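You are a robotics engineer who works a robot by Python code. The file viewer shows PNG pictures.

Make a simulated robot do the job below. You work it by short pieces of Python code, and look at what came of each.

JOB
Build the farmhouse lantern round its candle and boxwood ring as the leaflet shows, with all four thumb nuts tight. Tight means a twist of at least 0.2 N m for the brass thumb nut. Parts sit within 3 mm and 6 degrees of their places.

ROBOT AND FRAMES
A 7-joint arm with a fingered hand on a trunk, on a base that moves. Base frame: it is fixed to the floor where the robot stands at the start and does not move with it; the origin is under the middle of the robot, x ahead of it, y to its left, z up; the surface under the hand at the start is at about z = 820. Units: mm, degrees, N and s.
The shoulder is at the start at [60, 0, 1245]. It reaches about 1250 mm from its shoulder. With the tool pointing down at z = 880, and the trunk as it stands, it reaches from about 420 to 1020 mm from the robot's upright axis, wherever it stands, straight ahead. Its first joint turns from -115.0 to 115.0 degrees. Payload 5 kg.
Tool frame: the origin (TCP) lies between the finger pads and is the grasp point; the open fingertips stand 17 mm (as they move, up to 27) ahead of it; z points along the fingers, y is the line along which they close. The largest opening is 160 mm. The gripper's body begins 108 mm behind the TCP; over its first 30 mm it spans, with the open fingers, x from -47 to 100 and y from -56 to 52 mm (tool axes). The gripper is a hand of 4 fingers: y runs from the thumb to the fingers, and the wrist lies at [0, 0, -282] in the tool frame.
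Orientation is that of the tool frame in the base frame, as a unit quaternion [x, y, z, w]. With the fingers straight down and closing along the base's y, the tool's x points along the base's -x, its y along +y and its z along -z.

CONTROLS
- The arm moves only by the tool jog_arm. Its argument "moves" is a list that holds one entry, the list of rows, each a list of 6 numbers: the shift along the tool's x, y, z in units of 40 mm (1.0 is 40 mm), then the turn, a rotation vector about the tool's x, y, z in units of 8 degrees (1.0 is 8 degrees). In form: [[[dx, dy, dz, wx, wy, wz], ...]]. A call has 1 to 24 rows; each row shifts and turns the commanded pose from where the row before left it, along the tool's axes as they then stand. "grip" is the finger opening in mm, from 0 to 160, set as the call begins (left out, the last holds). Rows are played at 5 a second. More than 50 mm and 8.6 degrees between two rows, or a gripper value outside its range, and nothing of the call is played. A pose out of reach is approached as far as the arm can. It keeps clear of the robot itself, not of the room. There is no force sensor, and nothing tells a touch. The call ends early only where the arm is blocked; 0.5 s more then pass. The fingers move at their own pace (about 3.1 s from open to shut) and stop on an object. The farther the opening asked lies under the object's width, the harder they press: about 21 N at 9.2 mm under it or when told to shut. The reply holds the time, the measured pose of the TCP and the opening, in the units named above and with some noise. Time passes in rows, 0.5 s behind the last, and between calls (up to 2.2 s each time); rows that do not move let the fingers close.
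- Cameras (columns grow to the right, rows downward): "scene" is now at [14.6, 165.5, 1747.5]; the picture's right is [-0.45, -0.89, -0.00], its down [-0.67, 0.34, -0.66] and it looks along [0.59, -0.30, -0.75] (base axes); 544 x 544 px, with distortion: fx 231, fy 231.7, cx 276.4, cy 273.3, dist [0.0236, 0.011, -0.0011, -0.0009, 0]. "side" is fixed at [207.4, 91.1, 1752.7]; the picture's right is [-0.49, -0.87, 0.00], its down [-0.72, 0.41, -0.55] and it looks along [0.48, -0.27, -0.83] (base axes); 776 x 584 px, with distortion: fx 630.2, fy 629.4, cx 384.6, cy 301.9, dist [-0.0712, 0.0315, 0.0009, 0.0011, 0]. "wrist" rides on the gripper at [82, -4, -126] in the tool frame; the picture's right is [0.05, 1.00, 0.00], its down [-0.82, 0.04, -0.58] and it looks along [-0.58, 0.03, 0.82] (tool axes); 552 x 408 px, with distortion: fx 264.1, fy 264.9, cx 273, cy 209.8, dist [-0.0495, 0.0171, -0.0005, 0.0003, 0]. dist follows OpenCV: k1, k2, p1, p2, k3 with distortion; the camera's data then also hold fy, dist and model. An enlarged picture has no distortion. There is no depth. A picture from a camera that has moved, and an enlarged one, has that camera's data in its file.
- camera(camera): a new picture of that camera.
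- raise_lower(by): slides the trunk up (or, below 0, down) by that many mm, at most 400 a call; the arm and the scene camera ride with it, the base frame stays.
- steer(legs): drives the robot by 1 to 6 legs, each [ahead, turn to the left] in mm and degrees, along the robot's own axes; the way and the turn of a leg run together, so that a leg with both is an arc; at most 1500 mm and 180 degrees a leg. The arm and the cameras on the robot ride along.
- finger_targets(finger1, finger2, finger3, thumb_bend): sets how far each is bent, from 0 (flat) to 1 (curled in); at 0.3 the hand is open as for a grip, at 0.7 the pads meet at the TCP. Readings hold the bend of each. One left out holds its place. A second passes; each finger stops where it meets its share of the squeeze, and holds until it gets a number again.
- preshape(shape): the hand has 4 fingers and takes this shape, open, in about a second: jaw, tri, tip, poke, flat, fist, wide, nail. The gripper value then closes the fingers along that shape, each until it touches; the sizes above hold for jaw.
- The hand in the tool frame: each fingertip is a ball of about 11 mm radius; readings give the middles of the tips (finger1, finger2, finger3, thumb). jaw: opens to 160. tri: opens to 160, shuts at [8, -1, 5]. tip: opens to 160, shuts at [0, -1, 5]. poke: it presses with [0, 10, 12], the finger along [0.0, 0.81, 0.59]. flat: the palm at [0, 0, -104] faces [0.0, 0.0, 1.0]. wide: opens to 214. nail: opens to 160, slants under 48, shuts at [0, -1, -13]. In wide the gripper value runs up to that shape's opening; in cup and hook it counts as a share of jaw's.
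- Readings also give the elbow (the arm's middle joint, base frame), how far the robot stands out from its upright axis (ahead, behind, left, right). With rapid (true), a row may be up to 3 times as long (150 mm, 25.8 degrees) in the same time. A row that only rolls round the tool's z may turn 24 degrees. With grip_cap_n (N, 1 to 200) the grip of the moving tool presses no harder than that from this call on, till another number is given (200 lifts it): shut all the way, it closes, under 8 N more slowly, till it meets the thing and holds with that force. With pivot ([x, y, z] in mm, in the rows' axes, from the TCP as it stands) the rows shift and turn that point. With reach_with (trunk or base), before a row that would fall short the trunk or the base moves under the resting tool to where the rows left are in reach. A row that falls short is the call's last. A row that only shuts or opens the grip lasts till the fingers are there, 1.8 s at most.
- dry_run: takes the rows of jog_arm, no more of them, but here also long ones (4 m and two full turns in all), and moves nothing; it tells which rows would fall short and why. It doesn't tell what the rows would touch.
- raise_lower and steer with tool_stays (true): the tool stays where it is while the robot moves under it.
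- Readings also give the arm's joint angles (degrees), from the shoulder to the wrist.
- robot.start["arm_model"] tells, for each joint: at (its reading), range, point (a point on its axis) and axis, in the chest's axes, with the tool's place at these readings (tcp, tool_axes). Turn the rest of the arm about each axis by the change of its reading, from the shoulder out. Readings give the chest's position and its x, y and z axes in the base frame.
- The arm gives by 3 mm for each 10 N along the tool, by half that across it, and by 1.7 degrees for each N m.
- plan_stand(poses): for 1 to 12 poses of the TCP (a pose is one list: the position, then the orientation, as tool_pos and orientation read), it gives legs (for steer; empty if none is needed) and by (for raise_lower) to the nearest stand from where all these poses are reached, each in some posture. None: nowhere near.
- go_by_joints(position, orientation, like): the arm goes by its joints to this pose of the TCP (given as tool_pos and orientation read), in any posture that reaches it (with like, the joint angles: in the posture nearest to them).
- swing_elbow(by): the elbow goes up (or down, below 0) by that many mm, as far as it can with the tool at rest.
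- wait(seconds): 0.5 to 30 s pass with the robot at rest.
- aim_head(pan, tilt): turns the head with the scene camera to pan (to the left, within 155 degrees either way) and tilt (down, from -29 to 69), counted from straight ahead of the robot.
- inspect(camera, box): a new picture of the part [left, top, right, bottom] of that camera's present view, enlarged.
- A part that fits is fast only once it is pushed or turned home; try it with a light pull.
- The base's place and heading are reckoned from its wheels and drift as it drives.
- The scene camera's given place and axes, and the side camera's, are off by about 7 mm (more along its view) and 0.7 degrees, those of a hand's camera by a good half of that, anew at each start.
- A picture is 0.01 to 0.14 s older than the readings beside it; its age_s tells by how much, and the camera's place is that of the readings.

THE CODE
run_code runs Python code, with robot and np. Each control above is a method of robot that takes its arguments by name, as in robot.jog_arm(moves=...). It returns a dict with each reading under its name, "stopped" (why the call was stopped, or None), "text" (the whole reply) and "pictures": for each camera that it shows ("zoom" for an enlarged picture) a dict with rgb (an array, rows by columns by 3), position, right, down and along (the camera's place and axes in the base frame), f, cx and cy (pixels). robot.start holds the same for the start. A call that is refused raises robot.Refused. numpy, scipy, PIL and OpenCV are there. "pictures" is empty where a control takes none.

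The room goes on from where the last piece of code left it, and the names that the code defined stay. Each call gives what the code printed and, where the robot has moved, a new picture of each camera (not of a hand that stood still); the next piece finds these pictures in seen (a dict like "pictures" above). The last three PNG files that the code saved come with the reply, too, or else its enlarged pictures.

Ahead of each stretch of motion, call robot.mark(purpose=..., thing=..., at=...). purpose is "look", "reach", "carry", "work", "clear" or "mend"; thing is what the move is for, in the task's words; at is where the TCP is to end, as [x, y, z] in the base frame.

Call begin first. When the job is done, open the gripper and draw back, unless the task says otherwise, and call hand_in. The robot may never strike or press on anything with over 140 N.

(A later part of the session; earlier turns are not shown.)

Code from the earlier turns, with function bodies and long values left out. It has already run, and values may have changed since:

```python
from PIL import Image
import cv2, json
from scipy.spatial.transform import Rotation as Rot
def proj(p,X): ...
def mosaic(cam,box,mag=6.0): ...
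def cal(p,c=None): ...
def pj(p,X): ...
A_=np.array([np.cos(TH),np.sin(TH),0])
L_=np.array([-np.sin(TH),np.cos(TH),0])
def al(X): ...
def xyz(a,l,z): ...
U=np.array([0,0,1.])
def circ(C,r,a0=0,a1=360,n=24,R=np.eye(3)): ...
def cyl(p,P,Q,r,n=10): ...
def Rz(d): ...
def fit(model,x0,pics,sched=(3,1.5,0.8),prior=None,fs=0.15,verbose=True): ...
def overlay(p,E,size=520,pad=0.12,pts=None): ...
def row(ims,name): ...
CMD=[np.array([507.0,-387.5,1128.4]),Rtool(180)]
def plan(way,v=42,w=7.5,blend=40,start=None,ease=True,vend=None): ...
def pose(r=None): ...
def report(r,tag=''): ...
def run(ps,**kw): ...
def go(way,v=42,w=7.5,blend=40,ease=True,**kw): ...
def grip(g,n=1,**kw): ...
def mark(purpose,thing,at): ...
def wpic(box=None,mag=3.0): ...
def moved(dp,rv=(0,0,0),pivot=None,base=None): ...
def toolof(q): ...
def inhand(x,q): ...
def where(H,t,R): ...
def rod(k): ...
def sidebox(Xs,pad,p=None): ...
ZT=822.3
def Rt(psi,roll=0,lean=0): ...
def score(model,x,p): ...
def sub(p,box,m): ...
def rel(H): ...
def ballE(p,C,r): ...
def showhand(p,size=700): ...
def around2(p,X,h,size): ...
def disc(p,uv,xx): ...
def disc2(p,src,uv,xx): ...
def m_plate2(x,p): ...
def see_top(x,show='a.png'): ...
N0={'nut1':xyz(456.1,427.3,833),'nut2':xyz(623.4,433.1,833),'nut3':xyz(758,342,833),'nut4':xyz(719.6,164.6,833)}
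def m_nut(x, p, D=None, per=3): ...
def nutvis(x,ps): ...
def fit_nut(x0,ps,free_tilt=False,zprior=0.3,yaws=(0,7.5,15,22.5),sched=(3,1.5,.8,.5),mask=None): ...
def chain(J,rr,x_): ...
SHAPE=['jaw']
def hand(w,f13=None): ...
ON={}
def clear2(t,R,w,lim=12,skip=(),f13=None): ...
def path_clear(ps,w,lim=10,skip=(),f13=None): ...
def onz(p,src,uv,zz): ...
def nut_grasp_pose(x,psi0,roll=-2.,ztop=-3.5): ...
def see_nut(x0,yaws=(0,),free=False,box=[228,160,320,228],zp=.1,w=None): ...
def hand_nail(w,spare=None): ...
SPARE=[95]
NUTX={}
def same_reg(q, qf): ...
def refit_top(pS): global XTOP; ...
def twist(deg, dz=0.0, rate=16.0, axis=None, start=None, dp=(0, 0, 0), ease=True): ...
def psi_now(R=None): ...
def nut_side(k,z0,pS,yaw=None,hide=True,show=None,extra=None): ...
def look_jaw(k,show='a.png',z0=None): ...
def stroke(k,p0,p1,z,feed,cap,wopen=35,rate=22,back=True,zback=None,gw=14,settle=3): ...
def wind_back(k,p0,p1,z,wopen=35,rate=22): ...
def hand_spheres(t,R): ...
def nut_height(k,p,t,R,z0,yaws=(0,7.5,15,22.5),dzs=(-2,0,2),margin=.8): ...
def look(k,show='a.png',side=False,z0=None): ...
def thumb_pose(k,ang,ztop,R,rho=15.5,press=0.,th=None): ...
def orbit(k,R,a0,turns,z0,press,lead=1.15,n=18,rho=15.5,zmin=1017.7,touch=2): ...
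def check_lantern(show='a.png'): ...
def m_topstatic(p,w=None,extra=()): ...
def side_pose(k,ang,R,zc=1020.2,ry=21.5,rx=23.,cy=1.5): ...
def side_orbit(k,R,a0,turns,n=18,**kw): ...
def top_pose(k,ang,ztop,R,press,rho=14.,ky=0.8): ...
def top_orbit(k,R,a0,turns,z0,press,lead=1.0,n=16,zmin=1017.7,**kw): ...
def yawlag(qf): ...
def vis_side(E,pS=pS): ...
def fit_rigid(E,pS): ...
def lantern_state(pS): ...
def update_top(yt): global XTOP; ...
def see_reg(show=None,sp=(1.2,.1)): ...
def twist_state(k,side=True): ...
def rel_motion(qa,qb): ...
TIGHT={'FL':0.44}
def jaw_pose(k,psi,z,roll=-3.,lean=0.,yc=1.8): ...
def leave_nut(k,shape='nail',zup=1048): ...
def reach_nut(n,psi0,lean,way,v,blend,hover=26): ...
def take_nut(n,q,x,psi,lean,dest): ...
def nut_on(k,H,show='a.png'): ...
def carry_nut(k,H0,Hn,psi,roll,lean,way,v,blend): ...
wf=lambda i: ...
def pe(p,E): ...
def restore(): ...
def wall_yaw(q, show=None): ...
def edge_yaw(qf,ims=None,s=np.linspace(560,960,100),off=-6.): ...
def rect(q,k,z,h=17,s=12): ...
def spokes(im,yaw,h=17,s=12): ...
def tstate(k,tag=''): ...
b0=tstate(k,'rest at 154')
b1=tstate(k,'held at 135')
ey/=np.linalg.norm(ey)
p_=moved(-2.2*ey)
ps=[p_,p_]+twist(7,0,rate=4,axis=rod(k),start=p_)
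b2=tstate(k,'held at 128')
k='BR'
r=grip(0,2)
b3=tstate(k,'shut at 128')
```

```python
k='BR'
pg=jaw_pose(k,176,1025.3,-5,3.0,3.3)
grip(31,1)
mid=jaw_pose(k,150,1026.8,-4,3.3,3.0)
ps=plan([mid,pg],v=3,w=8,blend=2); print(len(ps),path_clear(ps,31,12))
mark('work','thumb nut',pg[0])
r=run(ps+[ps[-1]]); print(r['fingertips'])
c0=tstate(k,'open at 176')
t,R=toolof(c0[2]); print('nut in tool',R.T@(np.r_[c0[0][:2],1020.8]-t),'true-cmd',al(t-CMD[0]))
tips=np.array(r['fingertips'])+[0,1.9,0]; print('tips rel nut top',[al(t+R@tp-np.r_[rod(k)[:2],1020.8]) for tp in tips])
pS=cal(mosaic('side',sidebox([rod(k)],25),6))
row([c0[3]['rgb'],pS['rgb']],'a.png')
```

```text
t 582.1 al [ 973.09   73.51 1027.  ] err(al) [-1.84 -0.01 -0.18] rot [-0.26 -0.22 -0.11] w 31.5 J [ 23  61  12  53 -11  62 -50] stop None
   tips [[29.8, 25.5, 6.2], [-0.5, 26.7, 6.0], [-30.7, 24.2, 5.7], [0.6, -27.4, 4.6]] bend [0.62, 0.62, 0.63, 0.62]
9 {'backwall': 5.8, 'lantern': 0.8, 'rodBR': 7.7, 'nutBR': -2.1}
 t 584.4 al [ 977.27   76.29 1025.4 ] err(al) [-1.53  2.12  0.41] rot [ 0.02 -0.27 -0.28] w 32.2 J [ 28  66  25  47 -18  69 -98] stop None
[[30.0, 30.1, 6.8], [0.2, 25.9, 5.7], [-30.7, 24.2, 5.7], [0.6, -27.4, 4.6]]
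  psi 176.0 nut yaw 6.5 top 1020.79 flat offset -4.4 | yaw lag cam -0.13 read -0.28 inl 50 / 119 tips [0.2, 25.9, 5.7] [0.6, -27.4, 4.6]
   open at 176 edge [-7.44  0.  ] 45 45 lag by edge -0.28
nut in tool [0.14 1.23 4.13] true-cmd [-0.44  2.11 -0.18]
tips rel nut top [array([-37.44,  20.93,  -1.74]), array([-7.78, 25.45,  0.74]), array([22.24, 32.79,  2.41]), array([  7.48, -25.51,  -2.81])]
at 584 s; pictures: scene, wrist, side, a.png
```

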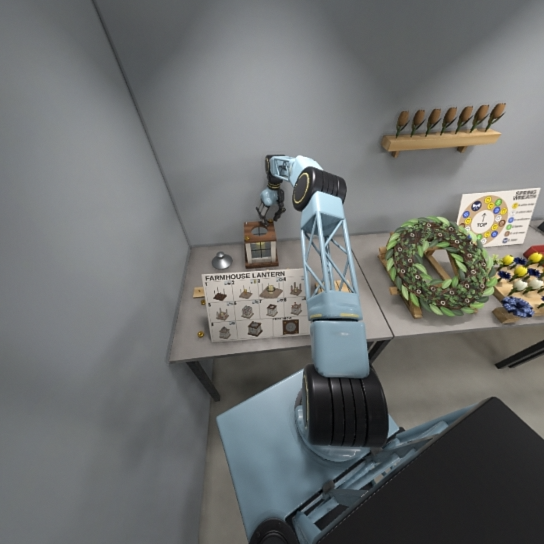

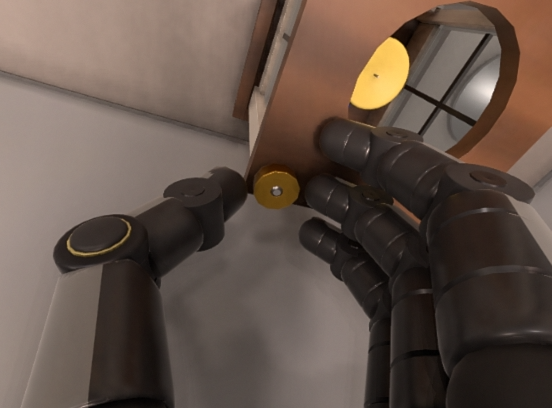

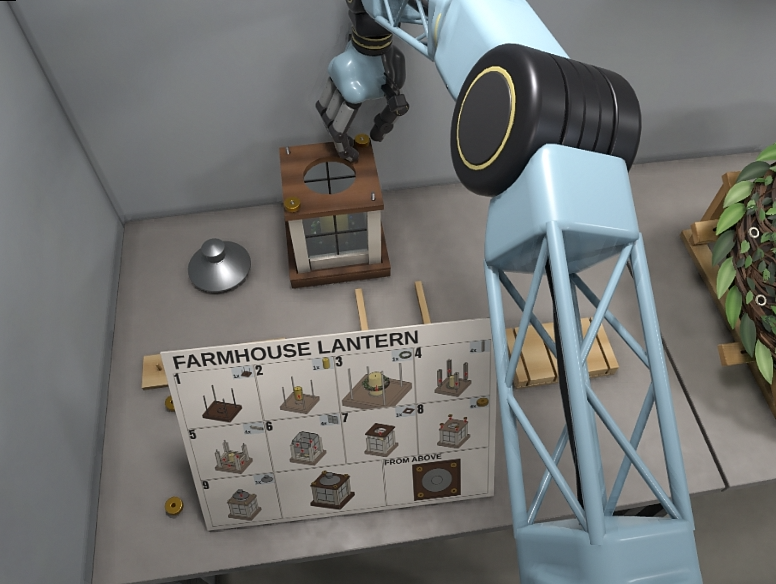

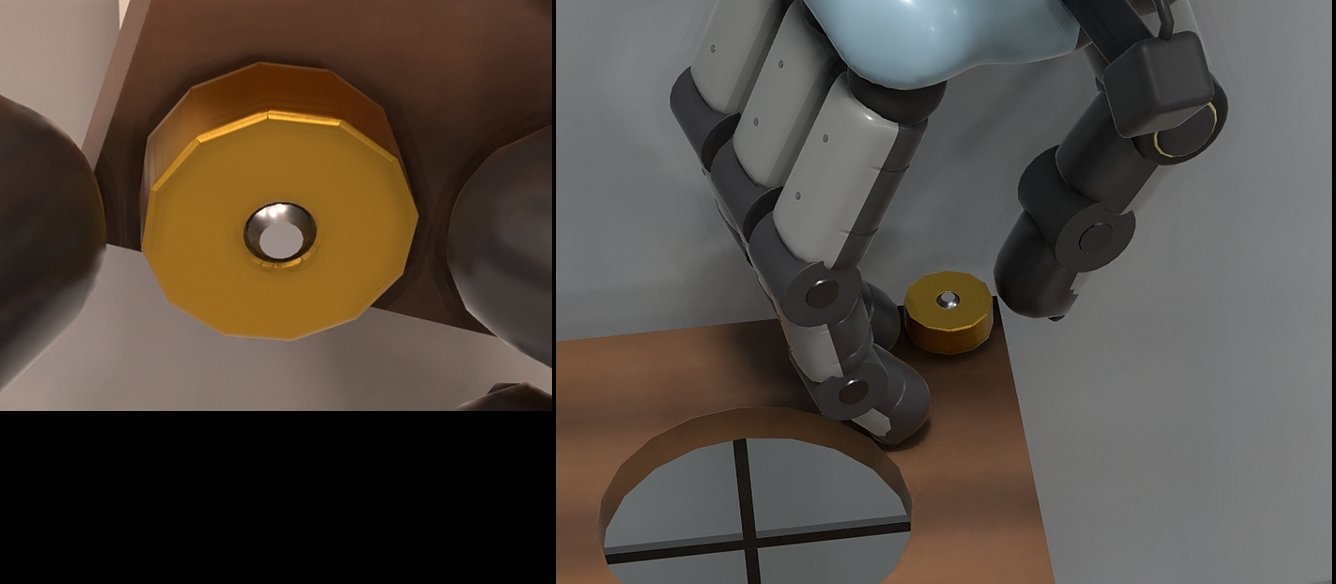

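```python
k='BR'
pg=jaw_pose(k,176,1025.9,-5,1.8,4.4); print(clear2(*pg,31,12))
r=run([pg]); r=run([pg]*3,grip=0,grip_cap_n=200); print(r['fingertips'],r['bend'])
c1=tstate(k,'held at 176')
t,R=toolof(c1[2]); print('nut in tool',R.T@(np.r_[c1[0][:2],1020.8]-t),'true-cmd',al(t-CMD[0]))
ps=twist(24,0,rate=6,axis=rod(k)); r=run(ps+[ps[-1]]); print(r['fingertips'],r['bend'])
c2=tstate(k,'held at 152')
t,R=toolof(c2[2]); print('nut in tool',R.T@(np.r_[c2[0][:2],1020.8]-t),'true-cmd',al(t-CMD[0]))
row([np.clip(spokes(rect(q[3],'BR',1020.7),3.5)*1.6,0,255).astype(np.uint8) for q in (c1,c2)]+[c1[3]['rgb'],c2[3]['rgb']],'a.png')
```

```text
{'backwall': 3.6, 'lantern': 1.9, 'rodBR': 8.1, 'nutBR': -1.8}
 t 585.8 al [ 978.68   75.12 1025.5 ] err(al) [-0.53  1.96  0.  ] rot [-0.19 -0.14 -0.45] w 31.1 J [ 28  67  24  44 -18  72 -98] stop None
 t 587.4 al [ 978.63   74.99 1025.4 ] err(al) [-0.59  1.84 -0.1 ] rot [-0.19 -0.14 -0.45] w 13.7 J [ 28  67  24  44 -18  72 -98] stop None
[[29.4, 6.5, 6.1], [0.2, 22.6, 6.1], [-30.1, 8.3, 5.1], [0.3, -21.2, 3.7]] [0.71, 0.64, 0.71, 0.65]
  psi 176.0 nut yaw 0.7 top 1020.73 flat offset -10.0 | yaw lag cam -0.32 read -0.45 inl 51 / 120 tips [0.2, 22.6, 6.1] [0.3, -21.2, 3.7]
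   held at 176 edge [-7.37  0.  ] 47 47 lag by edge -0.45
nut in tool [0.3  2.36 5.65] true-cmd [-0.27  1.97  0.74]
 t 589.3 al [ 977.3    72.87 1031.9 ] err(al) [ 0.08 -0.17  6.4 ] rot [-0.36 -0.42  0.1 ] w 3.6 J [ 27  64  20  49 -14  67 -75] stop None
[[30.1, -0.1, 5.4], [-0.1, 17.8, 5.0], [-29.8, 0.5, 4.2], [-0.1, -10.8, 1.2]] [0.74, 0.67, 0.73, 0.68]
  psi 152.0 nut yaw 3.0 top 1020.83 flat offset -14.4 | yaw lag cam 0.3 read 0.1 inl 55 / 138 tips [-0.1, 17.8, 5.0] [-0.1, -10.8, 1.2]
   held at 152 edge [-7.31 -0.02] 69 69 lag by edge 0.12
nut in tool [-0.63  3.57 11.5 ] true-cmd [-0.41  0.49  6.45]
at 589 s; pictures: scene, wrist, side, a.png
```

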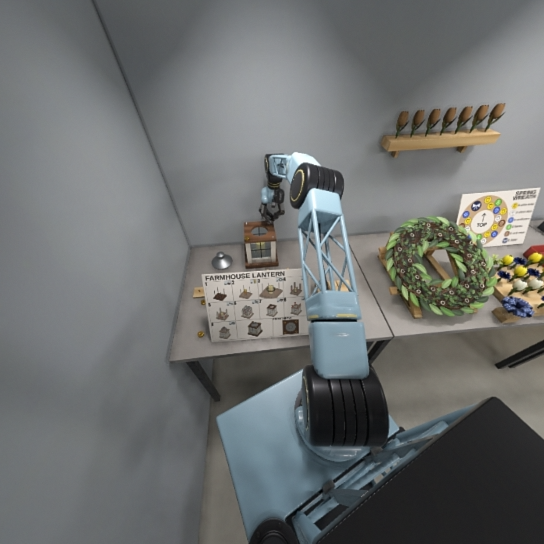

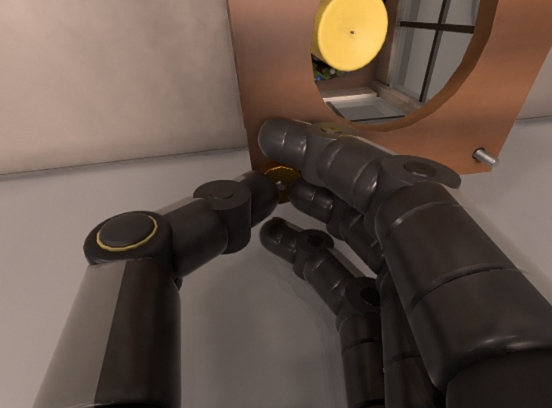

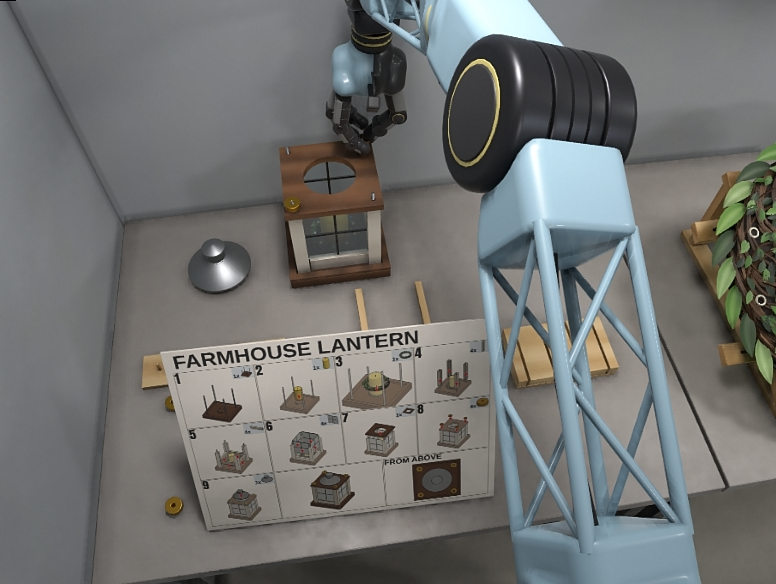

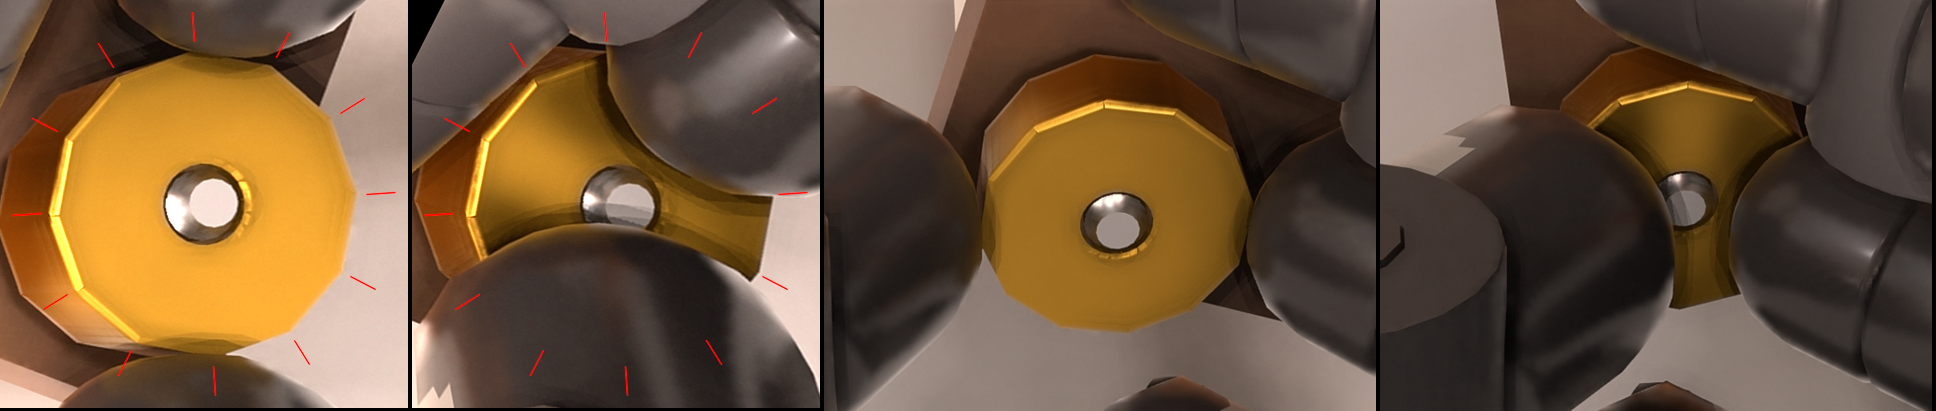

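```python
ON['BR']=1020.8; TIGHT['BR']='stall'
SHAPE[0]='nail'
for n in ('nut2','nut1'):
    x=N0[n]
    for psi in np.arange(-120,270,30)+(x[3]+105)%30:
        out=[]
        for lean in (3,0):
            Rn=Rt(psi,-2,lean); Pn=x[:3]-Rn@[0,.3,-3.7]; c={}
            for sp in (125,95):
                SPARE[0]=sp
                for a,b in clear2(Pn,Rn,22,12,skip=(n,'table')).items(): c[a]=min(b,c.get(a,99))
            out.append(c)
        print(n,psi.round(0),out)
SHAPE[0]='jaw'; SPARE[0]=125
```

```text
nut2 -91.0 [{'holder': 1.8, 'pegs': 2.2, 'leafbase': -13.3}, {'holder': 1.9, 'pegs': 2.6, 'leafbase': -11.7}]
nut2 -61.0 [{'holder': 4.8, 'leafbase': -13.3}, {'holder': 5.0, 'leafbase': -11.7}]
nut2 -31.0 [{'leafbase': -10.1}, {'leafbase': -11.7}]
nut2 -1.0 [{'holder': -16.3, 'pegs': -11.3}, {'holder': -14.7, 'pegs': -12.0}]
nut2 29.0 [{'holder': -16.1, 'pegs': -7.3}, {'holder': -14.7, 'pegs': -9.0}]
nut2 59.0 [{'holder': -13.1, 'pegs': 1.1}, {'holder': -14.7, 'pegs': 0.4}]
nut2 89.0 [{'holder': -8.0, 'pegs': 9.6}, {'holder': -8.9, 'pegs': 9.2}]
nut2 119.0 [{'leftwall': -6.6, 'holder': -6.6}, {'leftwall': -6.1, 'holder': -7.3, 'pegs': 11.9}]
nut2 149.0 [{'leftwall': -19.8, 'leaflet': 10.7}, {'leftwall': -19.7}]
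nut2 179.0 [{'leftwall': -18.8, 'leaflet': 9.3}, {'leftwall': -19.0}]
nut2 209.0 [{'leftwall': 6.4, 'holder': 3.6, 'pegs': 11.5}, {'leftwall': 5.7, 'holder': 3.5, 'pegs': 10.7}]
nut2 239.0 [{'holder': 1.7, 'pegs': 0.6}, {'holder': 1.7, 'pegs': 0.4}]
nut2 269.0 [{'holder': 1.8, 'pegs': 2.2, 'leafbase': -13.3}, {'holder': 1.9, 'pegs': 2.6, 'leafbase': -11.7}]
nut1 -95.0 [{'leaflet': -15.2}, {'leaflet': -16.1}]
nut1 -65.0 [{'leaflet': -10.7, 'leafbase': -13.3}, {'leaflet': -10.1, 'leafbase': -11.7}]
nut1 -35.0 [{'leaflet': -13.4, 'leafbase': -13.3}, {'leaflet': -14.4, 'leafbase': -11.7}]
nut1 -5.0 [{'leaflet': -14.0, 'leafbase': -13.3}, {'leaflet': -14.0, 'leafbase': -11.7}]
nut1 25.0 [{'leaflet': -10.3, 'leafbase': -10.1}, {'leaflet': -12.2, 'leafbase': -11.7}]
nut1 55.0 [{'leaflet': 1.0, 'leafbase': -10.1}, {'leaflet': -5.0, 'leafbase': -11.7}]
nut1 85.0 [{}, {'leaflet': 7.1}]
nut1 115.0 [{'leftwall': 2.6, 'leaflet': 2.4}, {'leftwall': 3.1, 'leaflet': -0.6}]
nut1 145.0 [{'leftwall': -15.5, 'leaflet': -16.5, 'leafbase': 7.6}, {'leftwall': -15.3, 'leaflet': -16.2, 'leafbase': 7.5}]
nut1 175.0 [{'leftwall': -15.0, 'leaflet': -13.8, 'leafbase': 7.5}, {'leftwall': -15.2, 'leaflet': -12.5, 'leafbase': 7.6}]
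nut1 205.0 [{'leftwall': 5.4, 'leaflet': -7.9}, {'leftwall': 4.7, 'leaflet': -6.6}]
nut1 235.0 [{'leaflet': -14.1}, {'leaflet': -7.6}]
nut1 265.0 [{'leaflet': -15.2}, {'leaflet': -16.1}]
at 589 s; pictures: none, as the robot has not moved
```

```python
cands=[]
X=np.array([xyz(600,340,821.3),xyz(622,434,830),xyz(560,300,821.3)])
def scan(o,name,d=0):
    if isinstance(o,dict) and 'rgb' in o and 'position' in o:
        try:
            dep=(X-o['position'])@o['along']; u=proj(o,X[0]) if 'dist' in o else pj(o,X[:1])[0]; H,W=o['rgb'].shape[:2]
            if dep[0]>0 and 0<u[0]<W and 0<u[1]<H: cands.append((name,o)); print(name,o.get('cam'),al(np.array(o['position'])).round(0),np.round(u),W,H)
        except Exception as e: pass
    elif d<2 and isinstance(o,dict):
        for k_,v in list(o.items())[:50]: scan(v,name+'.'+str(k_),d+1)
    elif d<2 and isinstance(o,(list,tuple)) and len(o)<30:
        for i,v in enumerate(o): scan(v,name+'[%d]'%i,d+1)
for n,o in list(globals().items()):
    if n not in('cands','FUNCS') and not n.startswith('__'): scan(o,n)
```

```text
seen.scene None [ -46.  160. 1748.] [226. 303.] 544 544
seen.side None [ 161.  159. 1753.] [232. 413.] 776 584
S0 None [ 161.  159. 1753.] [232. 413.] 776 584
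W0 None [ 538. -213. 1254.] [511. 199.] 552 408
zw_base None [ 538. -213. 1254.] [516.  97.] 552 411
MS side [ 161.  159. 1753.] [1055. 1871.] 4303 2913
MW wrist [ 538. -213. 1254.] [3018. 1179.] 3268 2413
MC scene [ -46.  160. 1748.] [449. 672.] 1491 1134
sC side [ 159.  158. 1755.] [738. 361.] 776 584
cS side [ 159.  158. 1755.] [1062. 1862.] 4303 2913
cW wrist [ 545. -211. 1248.] [3057. 1178.] 3268 2413
cC scene [ -45.  155. 1745.] [435. 689.] 1491 1134
W9 wrist [ 686.  441. 1082.] [365. 264.] 1317 987
ALLW[0] wrist [ 538. -213. 1254.] [3018. 1179.] 3268 2413
ALLW[8] wrist [ 686.  441. 1082.] [365. 264.] 1317 987
W10 wrist [ 684.  438. 1266.] [196. 120.] 823 907
W11 wrist [ 793.  281. 1080.] [869. 668.] 2180 993
W13 wrist [ 695.  293. 1078.] [1524.  158.] 2180 796
W14 wrist [ 863.  100. 1276.] [1051.  550.] 1243 604
q14 wrist [ 864.  108. 1271.] [1067.  545.] 1243 604
S16 side [ 159.  158. 1755.] [1062. 1862.] 4303 2913
qMW wrist [ 545. -211. 1248.] [3061. 1177.] 3268 2413
at 589 s; pictures: none, as the robot has not moved
```

```python
x=N0['nut2']; Rn=Rt(-31,-2,3); Pn=x[:3]-Rn@[0,.3,-3.7]
tips=[Pn+Rn@np.array(v) for v in ([30,97,5],[-30,97,5],[0,22,-12],[0,-22,-13])]; print([al(t_).round(0) for t_ in tips])
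ims=[]
for nm in ('W9','W10','q14'):
    p=cal(dict(globals()[nm],cam='wrist')); im=p['rgb'].copy()
    for t_ in tips:
        for v in pj(p,circ(np.r_[t_[:2],821.3],11,n=20)[:,:3]): cv2.circle(im,(int(v[0]),int(v[1])),2,(255,0,0),-1)
    ims.append(cv2.resize(im,None,fx=600/im.shape[0],fy=600/im.shape[0]))
row(ims,'a.png')
```

```text
[array([634., 334., 827.]), array([575., 344., 830.]), array([619., 413., 843.]), array([626., 457., 842.])]
at 589 s; pictures: none, as the robot has not moved
```

```python
import os
row(ims,'corner.png'); print(os.getcwd(),[i.shape for i in ims],os.path.getsize('corner.png'))
```

```text
/workdir/runs/start0 [(600, 801, 3), (600, 544, 3), (600, 1235, 3)] 1510936
at 589 s; pictures: none, as the robot has not moved
```

View /workdir/runs/start0/corner.png

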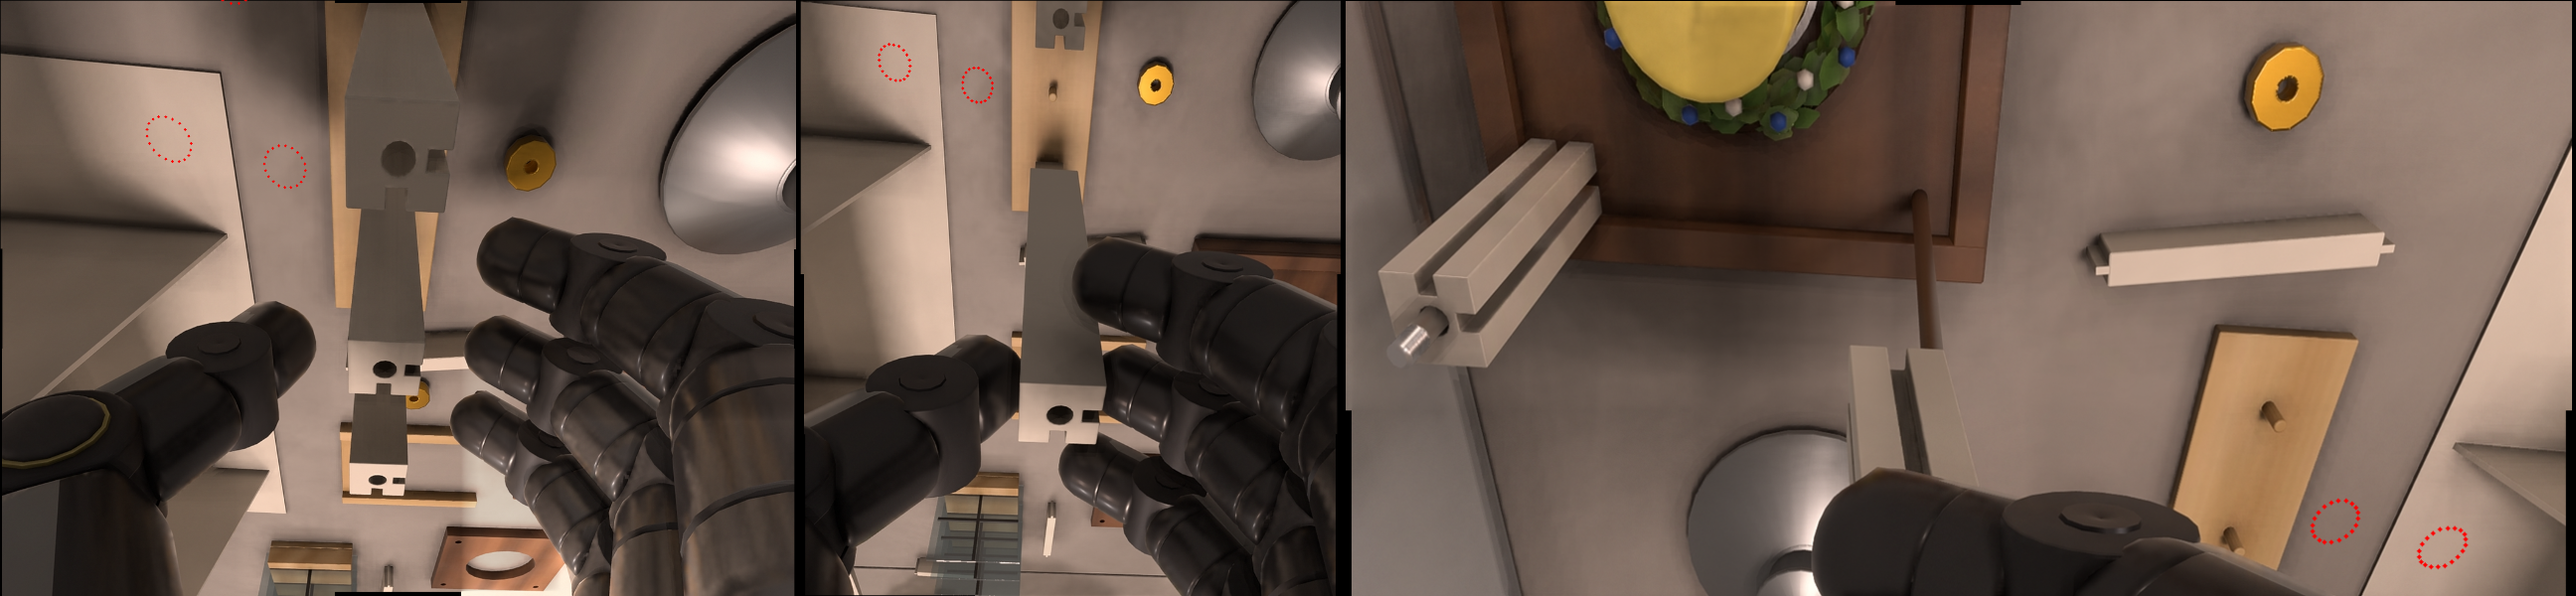

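```python
pS=cal(mosaic('side',[70,200,200,584],3))
RT=Rz(-20.5)
def lw(y,p):
    D=Rz(-20.5+y[1]); c0=xyz(700,559,ZT)+RT[:,1]*y[0]; s=np.linspace(-330,320,60); return np.c_[c0+np.outer(s,D[:,0]),np.tile(D[:,0],(60,1))]
for o in (-9,-4,2):
    y=fit(lw,[o,0],[pS],sched=(3,1.5),verbose=False); print(y,score(lw,y,pS))
im=pS['rgb'].copy()
for v in pj(pS,lw([0,0],pS)[:,:3]): cv2.circle(im,(int(v[0]),int(v[1])),2,(255,0,0),-1)
Image.fromarray(im).save('lw.png')
SHAPE[0]='nail'; SPARE[0]=125
x=N0['nut2']; Rn=Rt(209,-2,3); Pn=x[:3]-Rn@[0,.3,-3.7]
st=(np.r_[CMD[0][:2],1050],CMD[1])
way=lambda Pn,Rn:[(xyz(900,260,1075),Rt(170,-3,2)),(xyz(700,430,1050),Rt(203,-2,3)),(Pn+xyz(22,0,120),Rn)]
ps=plan(way(Pn,Rn)+[(Pn+26*U,Rn)],v=[42,42,36,22],w=8,blend=[60,60,30],start=st); print(len(ps),path_clear(ps,lambda i:max(22,160-10*i),25))
for i,(t_,R_) in enumerate(ps): print(i,al(t_).round(0),psi_now(R_).round(0),clear2(t_,R_,max(22,160-10*i),25))
SHAPE[0]='jaw'
```

```text
[-6.18 -0.14] 23
[-4.11 -0.24] 18
[-2.13  0.26] 60
21 {'backwall': 14.3, 'leftwall': 4.6, 'leaflet': 16.0, 'nut2': 24.1, 'pegs': 23.5}
0 [ 973.   82. 1051.] 153.0 {'backwall': 14.3}
1 [ 962.  110. 1055.] 156.0 {}
2 [ 946.  148. 1060.] 159.0 {}
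3 [ 930.  186. 1065.] 163.0 {}
4 [ 914.  224. 1070.] 167.0 {}
5 [ 893.  258. 1072.] 171.0 {}
6 [ 866.  288. 1071.] 176.0 {}
7 [ 835.  315. 1067.] -179.0 {}
8 [ 804.  342. 1063.] -174.0 {}
9 [ 772.  368. 1059.] -169.0 {}
10 [ 741.  395. 1055.] -164.0 {}
11 [ 713.  416. 1045.] -159.0 {'leftwall': 14.8}
12 [ 689.  429. 1026.] -156.0 {'leftwall': 5.9}
13 [671. 432. 997.] -154.0 {'leftwall': 4.6}
14 [654. 434. 967.] -152.0 {'leftwall': 5.4, 'leaflet': 18.0}
15 [642. 434. 940.] -151.0 {'leftwall': 5.8, 'leaflet': 16.0}
16 [637. 435. 919.] -151.0 {'leftwall': 5.8, 'leaflet': 22.0}
17 [632. 435. 898.] -151.0 {'leftwall': 5.8}
18 [627. 435. 877.] -151.0 {'leftwall': 5.7}
19 [623. 435. 861.] -151.0 {'leftwall': 5.7}
20 [622. 435. 856.] -151.0 {'leftwall': 5.7, 'nut2': 24.1, 'pegs': 23.5}
at 589 s; pictures: lw.png
```

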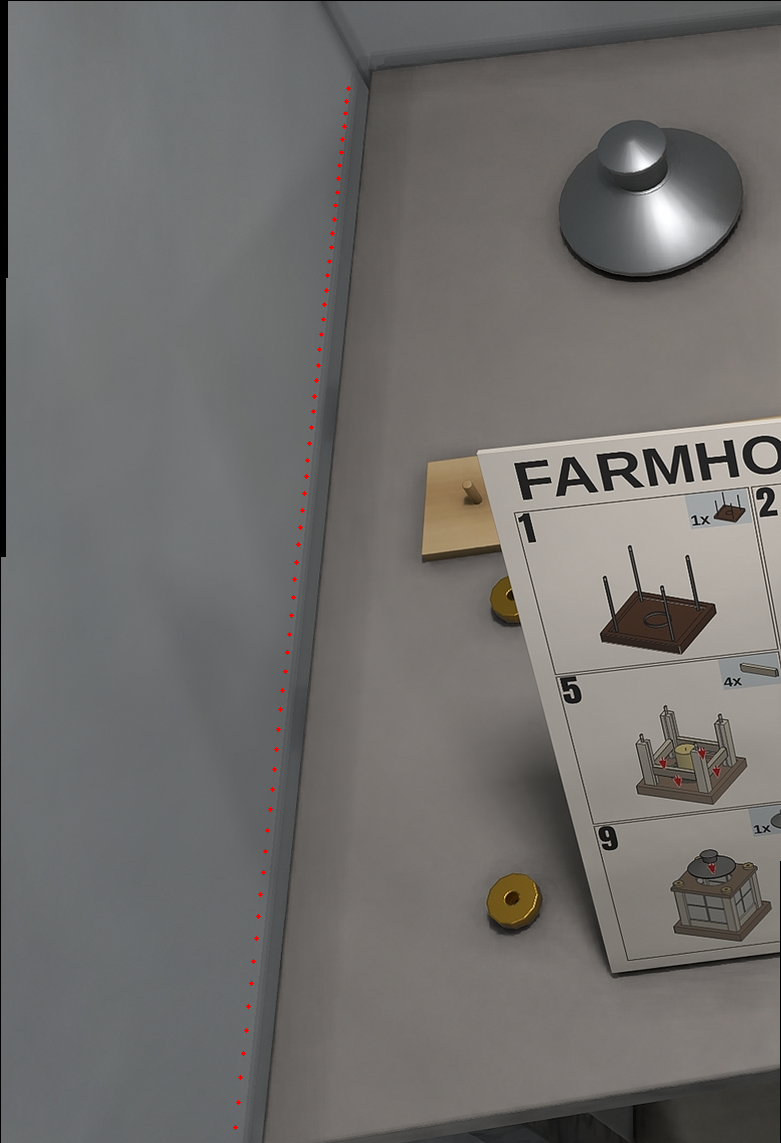

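```python
def reach_nut(n,psi0,lean,way,v,blend,hover=26,dpsi=0,roll=-2):
    x=N0[n]; psi=x[3]+15+90; psi+=30*np.round((psi0-psi)/30)+dpsi; Rn=Rt(psi,roll,lean); Pn=x[:3]-Rn@[0,.3,-3.7]; print('psi',psi)
    ps=plan(way(Pn,Rn)+[(Pn+hover*U,Rn)],v=v,w=8,blend=blend); c=path_clear(ps,lambda i:max(22,160-10*i),15); print(len(ps),c); assert min(c.values(),default=99)>2
    mark('reach','thumb nut',Pn); r=run(ps,grip=22,grip_cap_n=200); print(r['fingertips'])
    q=cal(wpic([228,145,320,213],6)); t,R=toolof(q); best=None
    for da in (0,-3,3):
        for dl in (0,-3,3):
            xx,nn=fit_nut(x+np.r_[da*A_+dl*L_,0,0,0],[q],zprior=.15)
            if best is None or nn>best[1]: best=(xx,nn)
            if nn[0]>=51: break
        if best[1][0]>=51: break
    x,nn=best; print(al(x[:3]),x[3]%30,nn,'in hand',inhand(x,q)[0]); nutvis(x,[q]); row([overlay(q,m_nut(x,q),450,.6)],'a.png'); return q,x,psi
def take_nut(n,q,x,psi,lean,dest,dpsi=0,roll=-2):
    t,R=toolof(q); psi2=x[3]+105; psi2+=30*np.round((psi-dpsi-psi2)/30)+dpsi; Rg=Rt(psi2,roll,lean); Pg=x[:3]-Rg@[0,0.3,-3.7]
    tgt=(CMD[0]+Pg-t,Rg@R.T@CMD[1]); r=go([(tgt[0]+11*U,tgt[1]),tgt],v=[9,4],w=4,blend=3)
    q,x,H=see_nut(x); d=H[0]-[0,.3,-3.7]
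    assert abs(d[0])<1.6 and abs(d[1])<2 and abs(d[2])<1.5, 'off'
    mark('carry','thumb nut',dest); grip(8,1,grip_cap_n=8); grip(8,2)
    r=go([moved(10*U)],v=6); print(r['fingertips'],r['gripper_width'])
    q,x,H2=see_nut(where(H,*pose()),free=True); print('  axis in tool',np.degrees(H2[1][:2,2])); row([overlay(q,q['E'],500,.8)],'a.png'); N0.pop(n); return H,H2
k='BR'
top=np.r_[CMD[0][:2],1052]; mark('clear','thumb nut',top)
r=run([moved(6*U),moved(14*U),moved(22*U),(top,CMD[1])],grip=30,grip_cap_n=200)
r=robot.preshape(shape='nail'); report(r); SHAPE[0]='nail'; SPARE[0]=125
x,xs,_=look('BR',show='b.png',side=True); NUTX['BR']=x
q,x,psi=reach_nut('nut2',209,3,lambda Pn,Rn:[(xyz(900,260,1075),Rt(172,-3,2)),(xyz(704,426,1050),Rt(208,-2,3)),(Pn+xyz(24,0,120),Rn)],[42,42,36,22],[60,60,30],dpsi=5)
```

```text
t 591.0 al [ 977.3    73.41 1052.4 ] err(al) [0.09 0.37 0.4 ] rot [-0.15 -0.15 -0.35] w 30.2 J [ 27  63  20  48 -14  69 -75] stop None
 t 591.9 al [ 977.3    73.41 1052.4 ] err(al) [0.09 0.37 0.4 ] rot [-0.15 -0.15 -0.35] w 159.5 J [ 27  63  20  48 -14  69 -75] stop None
  wrist nut BR top 1020.8 off [0.22 0.01] yaw 6.3 66 / 68 tip pts 16
  true-cmd [-0.47  0.81  0.86] rot [-0.27 -0.22 -0.27]
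  side nut BR top 1020.99 off [-0.18 -0.13] yaw 8.6 62 / 68 tip pts 16
psi 214.4954270148684
21 {'backwall': 14.2, 'leftwall': 13.5}
 t 596.5 al [622.92 436.85 853.5 ] err(al) [ 0.67  2.29 -2.4 ] rot [-0.26  0.07 -0.21] w 22.3 J [  4  56  24  97 -34  32 -84] stop None
[[29.6, 122.8, -13.5], [0.0, 22.3, -10.5], [-29.9, 124.8, -15.4], [0.1, -23.7, -14.2]]
[625.8  434.4  831.86] 14.173452447887188 [52] in hand [ 1.54 -1.98 20.91]
at 597 s; pictures: scene, wrist, side, b.png, a.png
```

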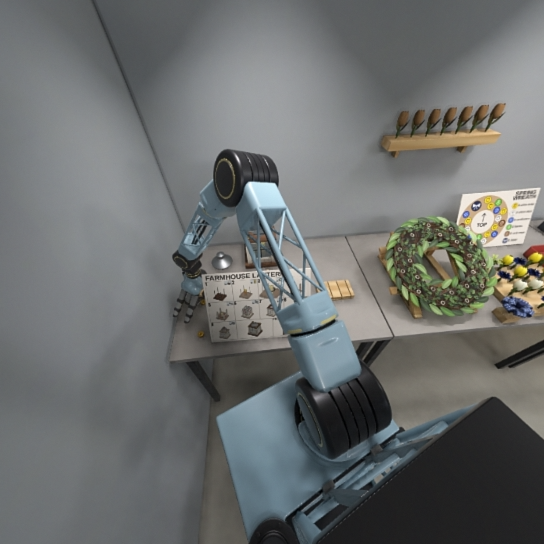

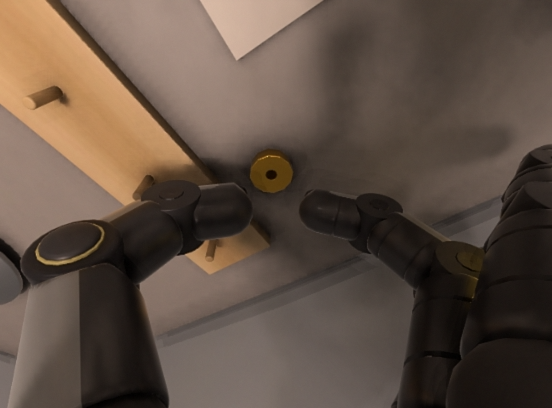

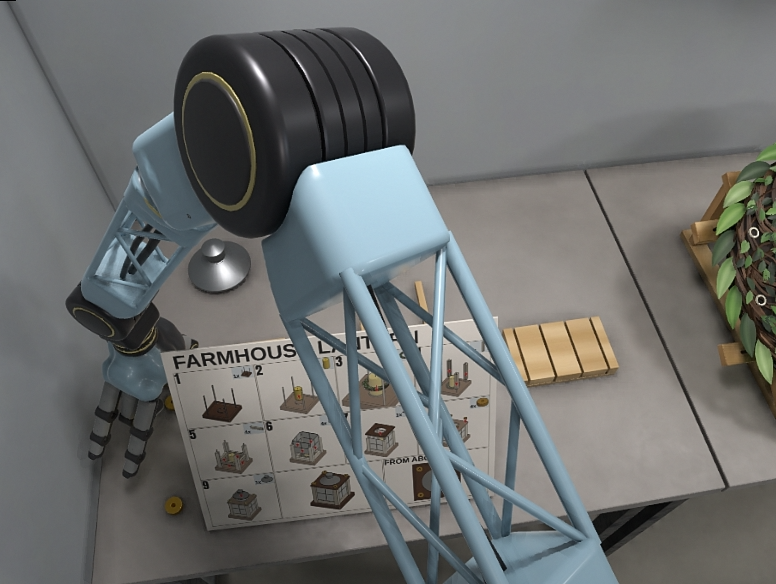

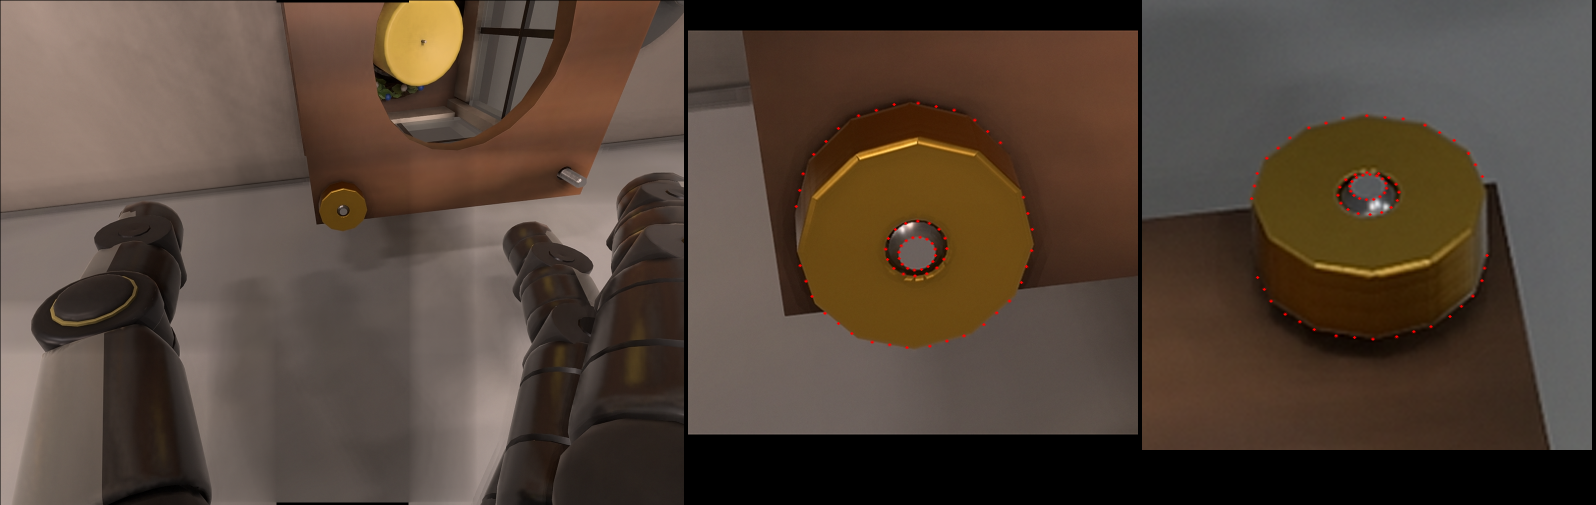

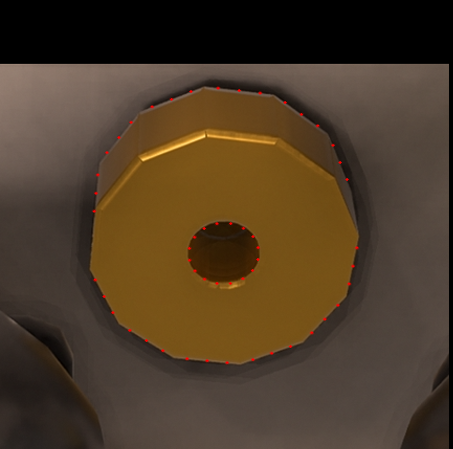

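```python
H0,Hn=take_nut('nut2',q,x,psi,3,rod('BL')+[0,0,0],dpsi=4)
```

```text
t 598.1 al [624.15 432.82 829.5 ] err(al) [ 0.83 -0.63 -1.68] rot [-0.22 -0.19 -0.03] w 22.3 J [  3  58  23  97 -35  30 -84] stop None
  nut [625.47 434.28 833.71] yaw 14.2 tilt [ 0.01 -0.  ] [50] / 50 in hand [-0.35 -0.04 -3.24]
 t 599.2 al [624.09 432.69 829.6 ] err(al) [ 0.77 -0.76 -1.58] rot [-0.22 -0.19 -0.03] w 17.1 J [  3  58  23  97 -35  30 -84] stop None
   tips [[29.8, 112.0, -3.9], [0.0, 18.9, -11.5], [-29.9, 113.7, -5.8], [-0.1, -22.5, -13.7]] bend [0.11, 0.71, 0.11, 0.56]
 t 600.1 al [624.12 432.6  829.6 ] err(al) [ 0.81 -0.85 -1.58] rot [-0.22 -0.19 -0.03] w 17.1 J [  3  58  23  97 -35  30 -84] stop None
   tips [[29.6, 102.9, 1.6], [0.0, 18.9, -11.5], [-29.7, 97.2, 3.8], [-0.1, -22.5, -13.7]] bend [0.19, 0.71, 0.25, 0.56]
 t 601.2 al [624.78 434.24 840.2 ] err(al) [ 1.46  0.79 -0.98] rot [-0.22 -0.19 -0.03] w 16.4 J [  3  57  24  97 -34  31 -84] stop None
[[29.6, 99.3, 3.2], [0.1, 18.2, -10.5], [-29.9, 93.9, 4.7], [-0.1, -22.5, -13.7]] 16.4
  nut [624.65 435.85 842.6 ] yaw 13.9 tilt [ 1.05 -0.54] [43] / 44 in hand [-0.79  0.32 -3.02]
  axis in tool [-2.    1.83]
at 601 s; pictures: scene, wrist, side, a.png
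```

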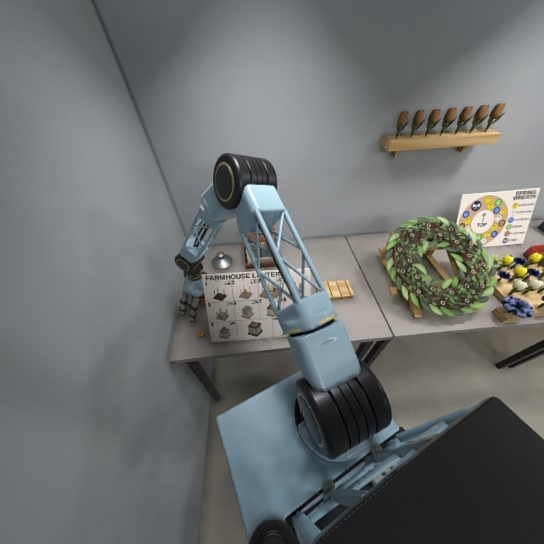

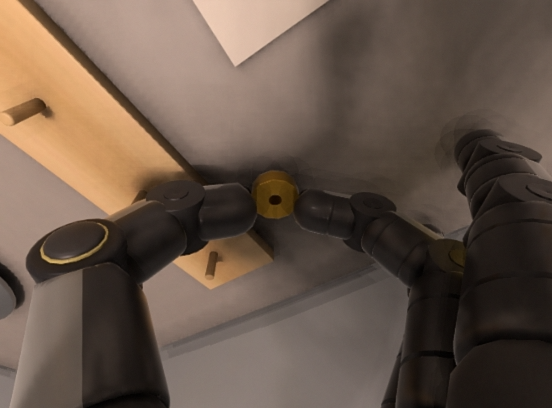

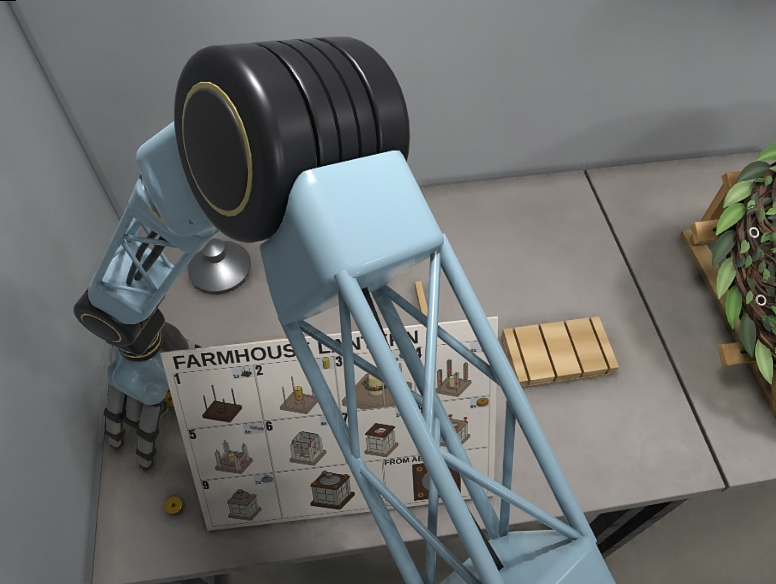

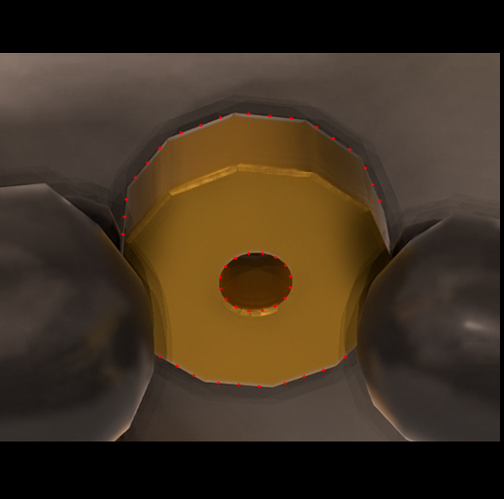

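```python
SPARE[0]=95; k='BL'
P0,R0=CMD[0].copy(),CMD[1].copy()
xt,Hn,d,(t,R)=carry_nut(k,H0,Hn,186,-2,3,lambda Ph,Rh:[(P0+xyz(22,-1,110),R0),(xyz(706,420,1040),Rt(208,-2,3)),(Ph+xyz(-14,8,30),Rh)],[26,38,42,12],[30,60,20])
```

```text
20 {'backwall': 9.2}
 t 605.6 al [ 976.15  204.5  1034.5 ] err(al) [-0.05 -0.92 -0.42] rot [-0.46 -0.3  -0.1 ] w 16.0 J [ 19  67  25  41 -22  72 -98] stop None
  nut [ 976.55  205.4  1037.51] yaw 15.8 tilt [ 0.85 -0.08] [45] / 41 in hand [-1.25 -0.04 -2.43]
  reg inl 44 / 148 true-cmd [-0.18 -0.09  0.45] 
  nut bottom - rod tip [ 0.21 -0.17  3.31] top 1038.2 axis in tool [-2.49  0.79]
at 606 s; pictures: scene, wrist, side, a.png
```

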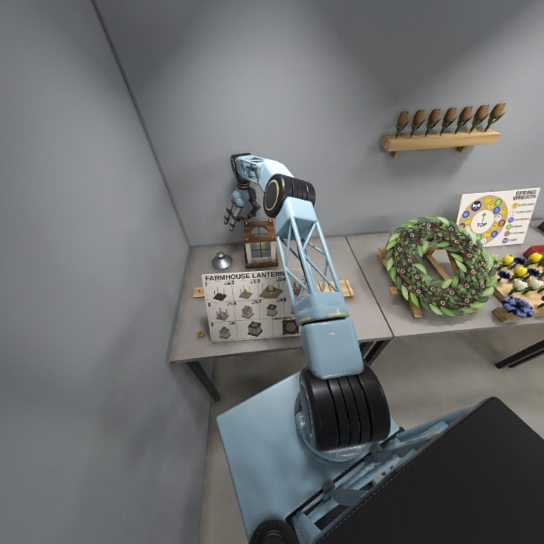

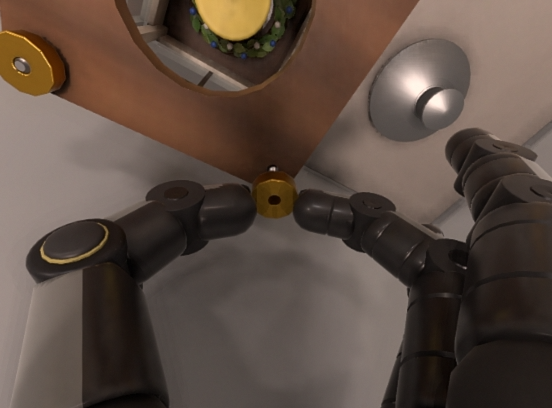

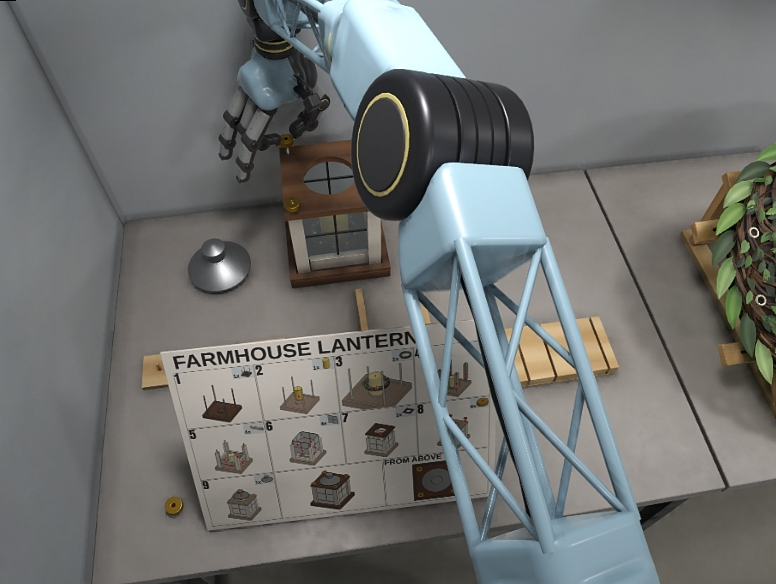

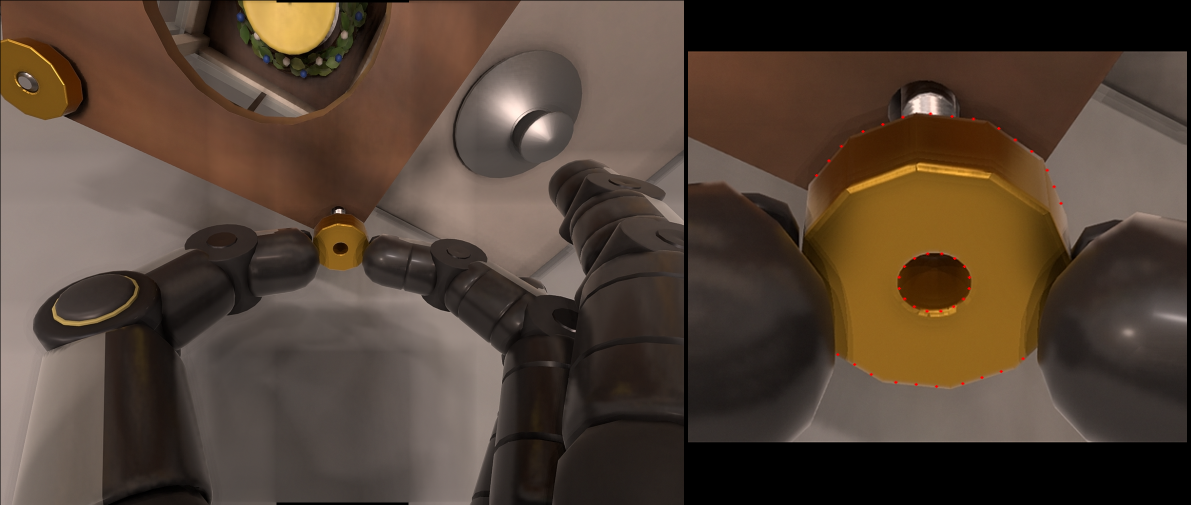

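```python
k='BL'
qf=see_reg(sp=(1.2,.05)); CW2=same_reg(cal(wpic([355,25,485,155],4)),qf); SC2=cal(mosaic('side',[180,228,260,302],6))
pS=cal(mosaic('side',sidebox([rod(k)],30),6))
xs,n=fit_nut(xt,[pS],zprior=3.0,yaws=(0,),sched=(2,1,.6,.4)); print(al(xs[:3]-rod(k)),n)
mod=lambda y,p: cyl(p,rod(k)+np.r_[y,0]-5*U,rod(k)+np.r_[y,0]-12*U,3,8)
y=fit(mod,np.zeros(2),[pS],sched=(2,1,.5),prior=lambda y:y*.05); print(al(np.r_[y,0]))
row([overlay(pS,np.vstack([m_nut(xs,pS),mod(y,pS)]),500,.8)],'a.png')
```

```text
[ 1.11 -0.7  16.31] [34]
  side found 16 / 16 inl 16 med 0.03
[ 0.59 -0.07  0.  ]
at 606 s; pictures: a.png
```

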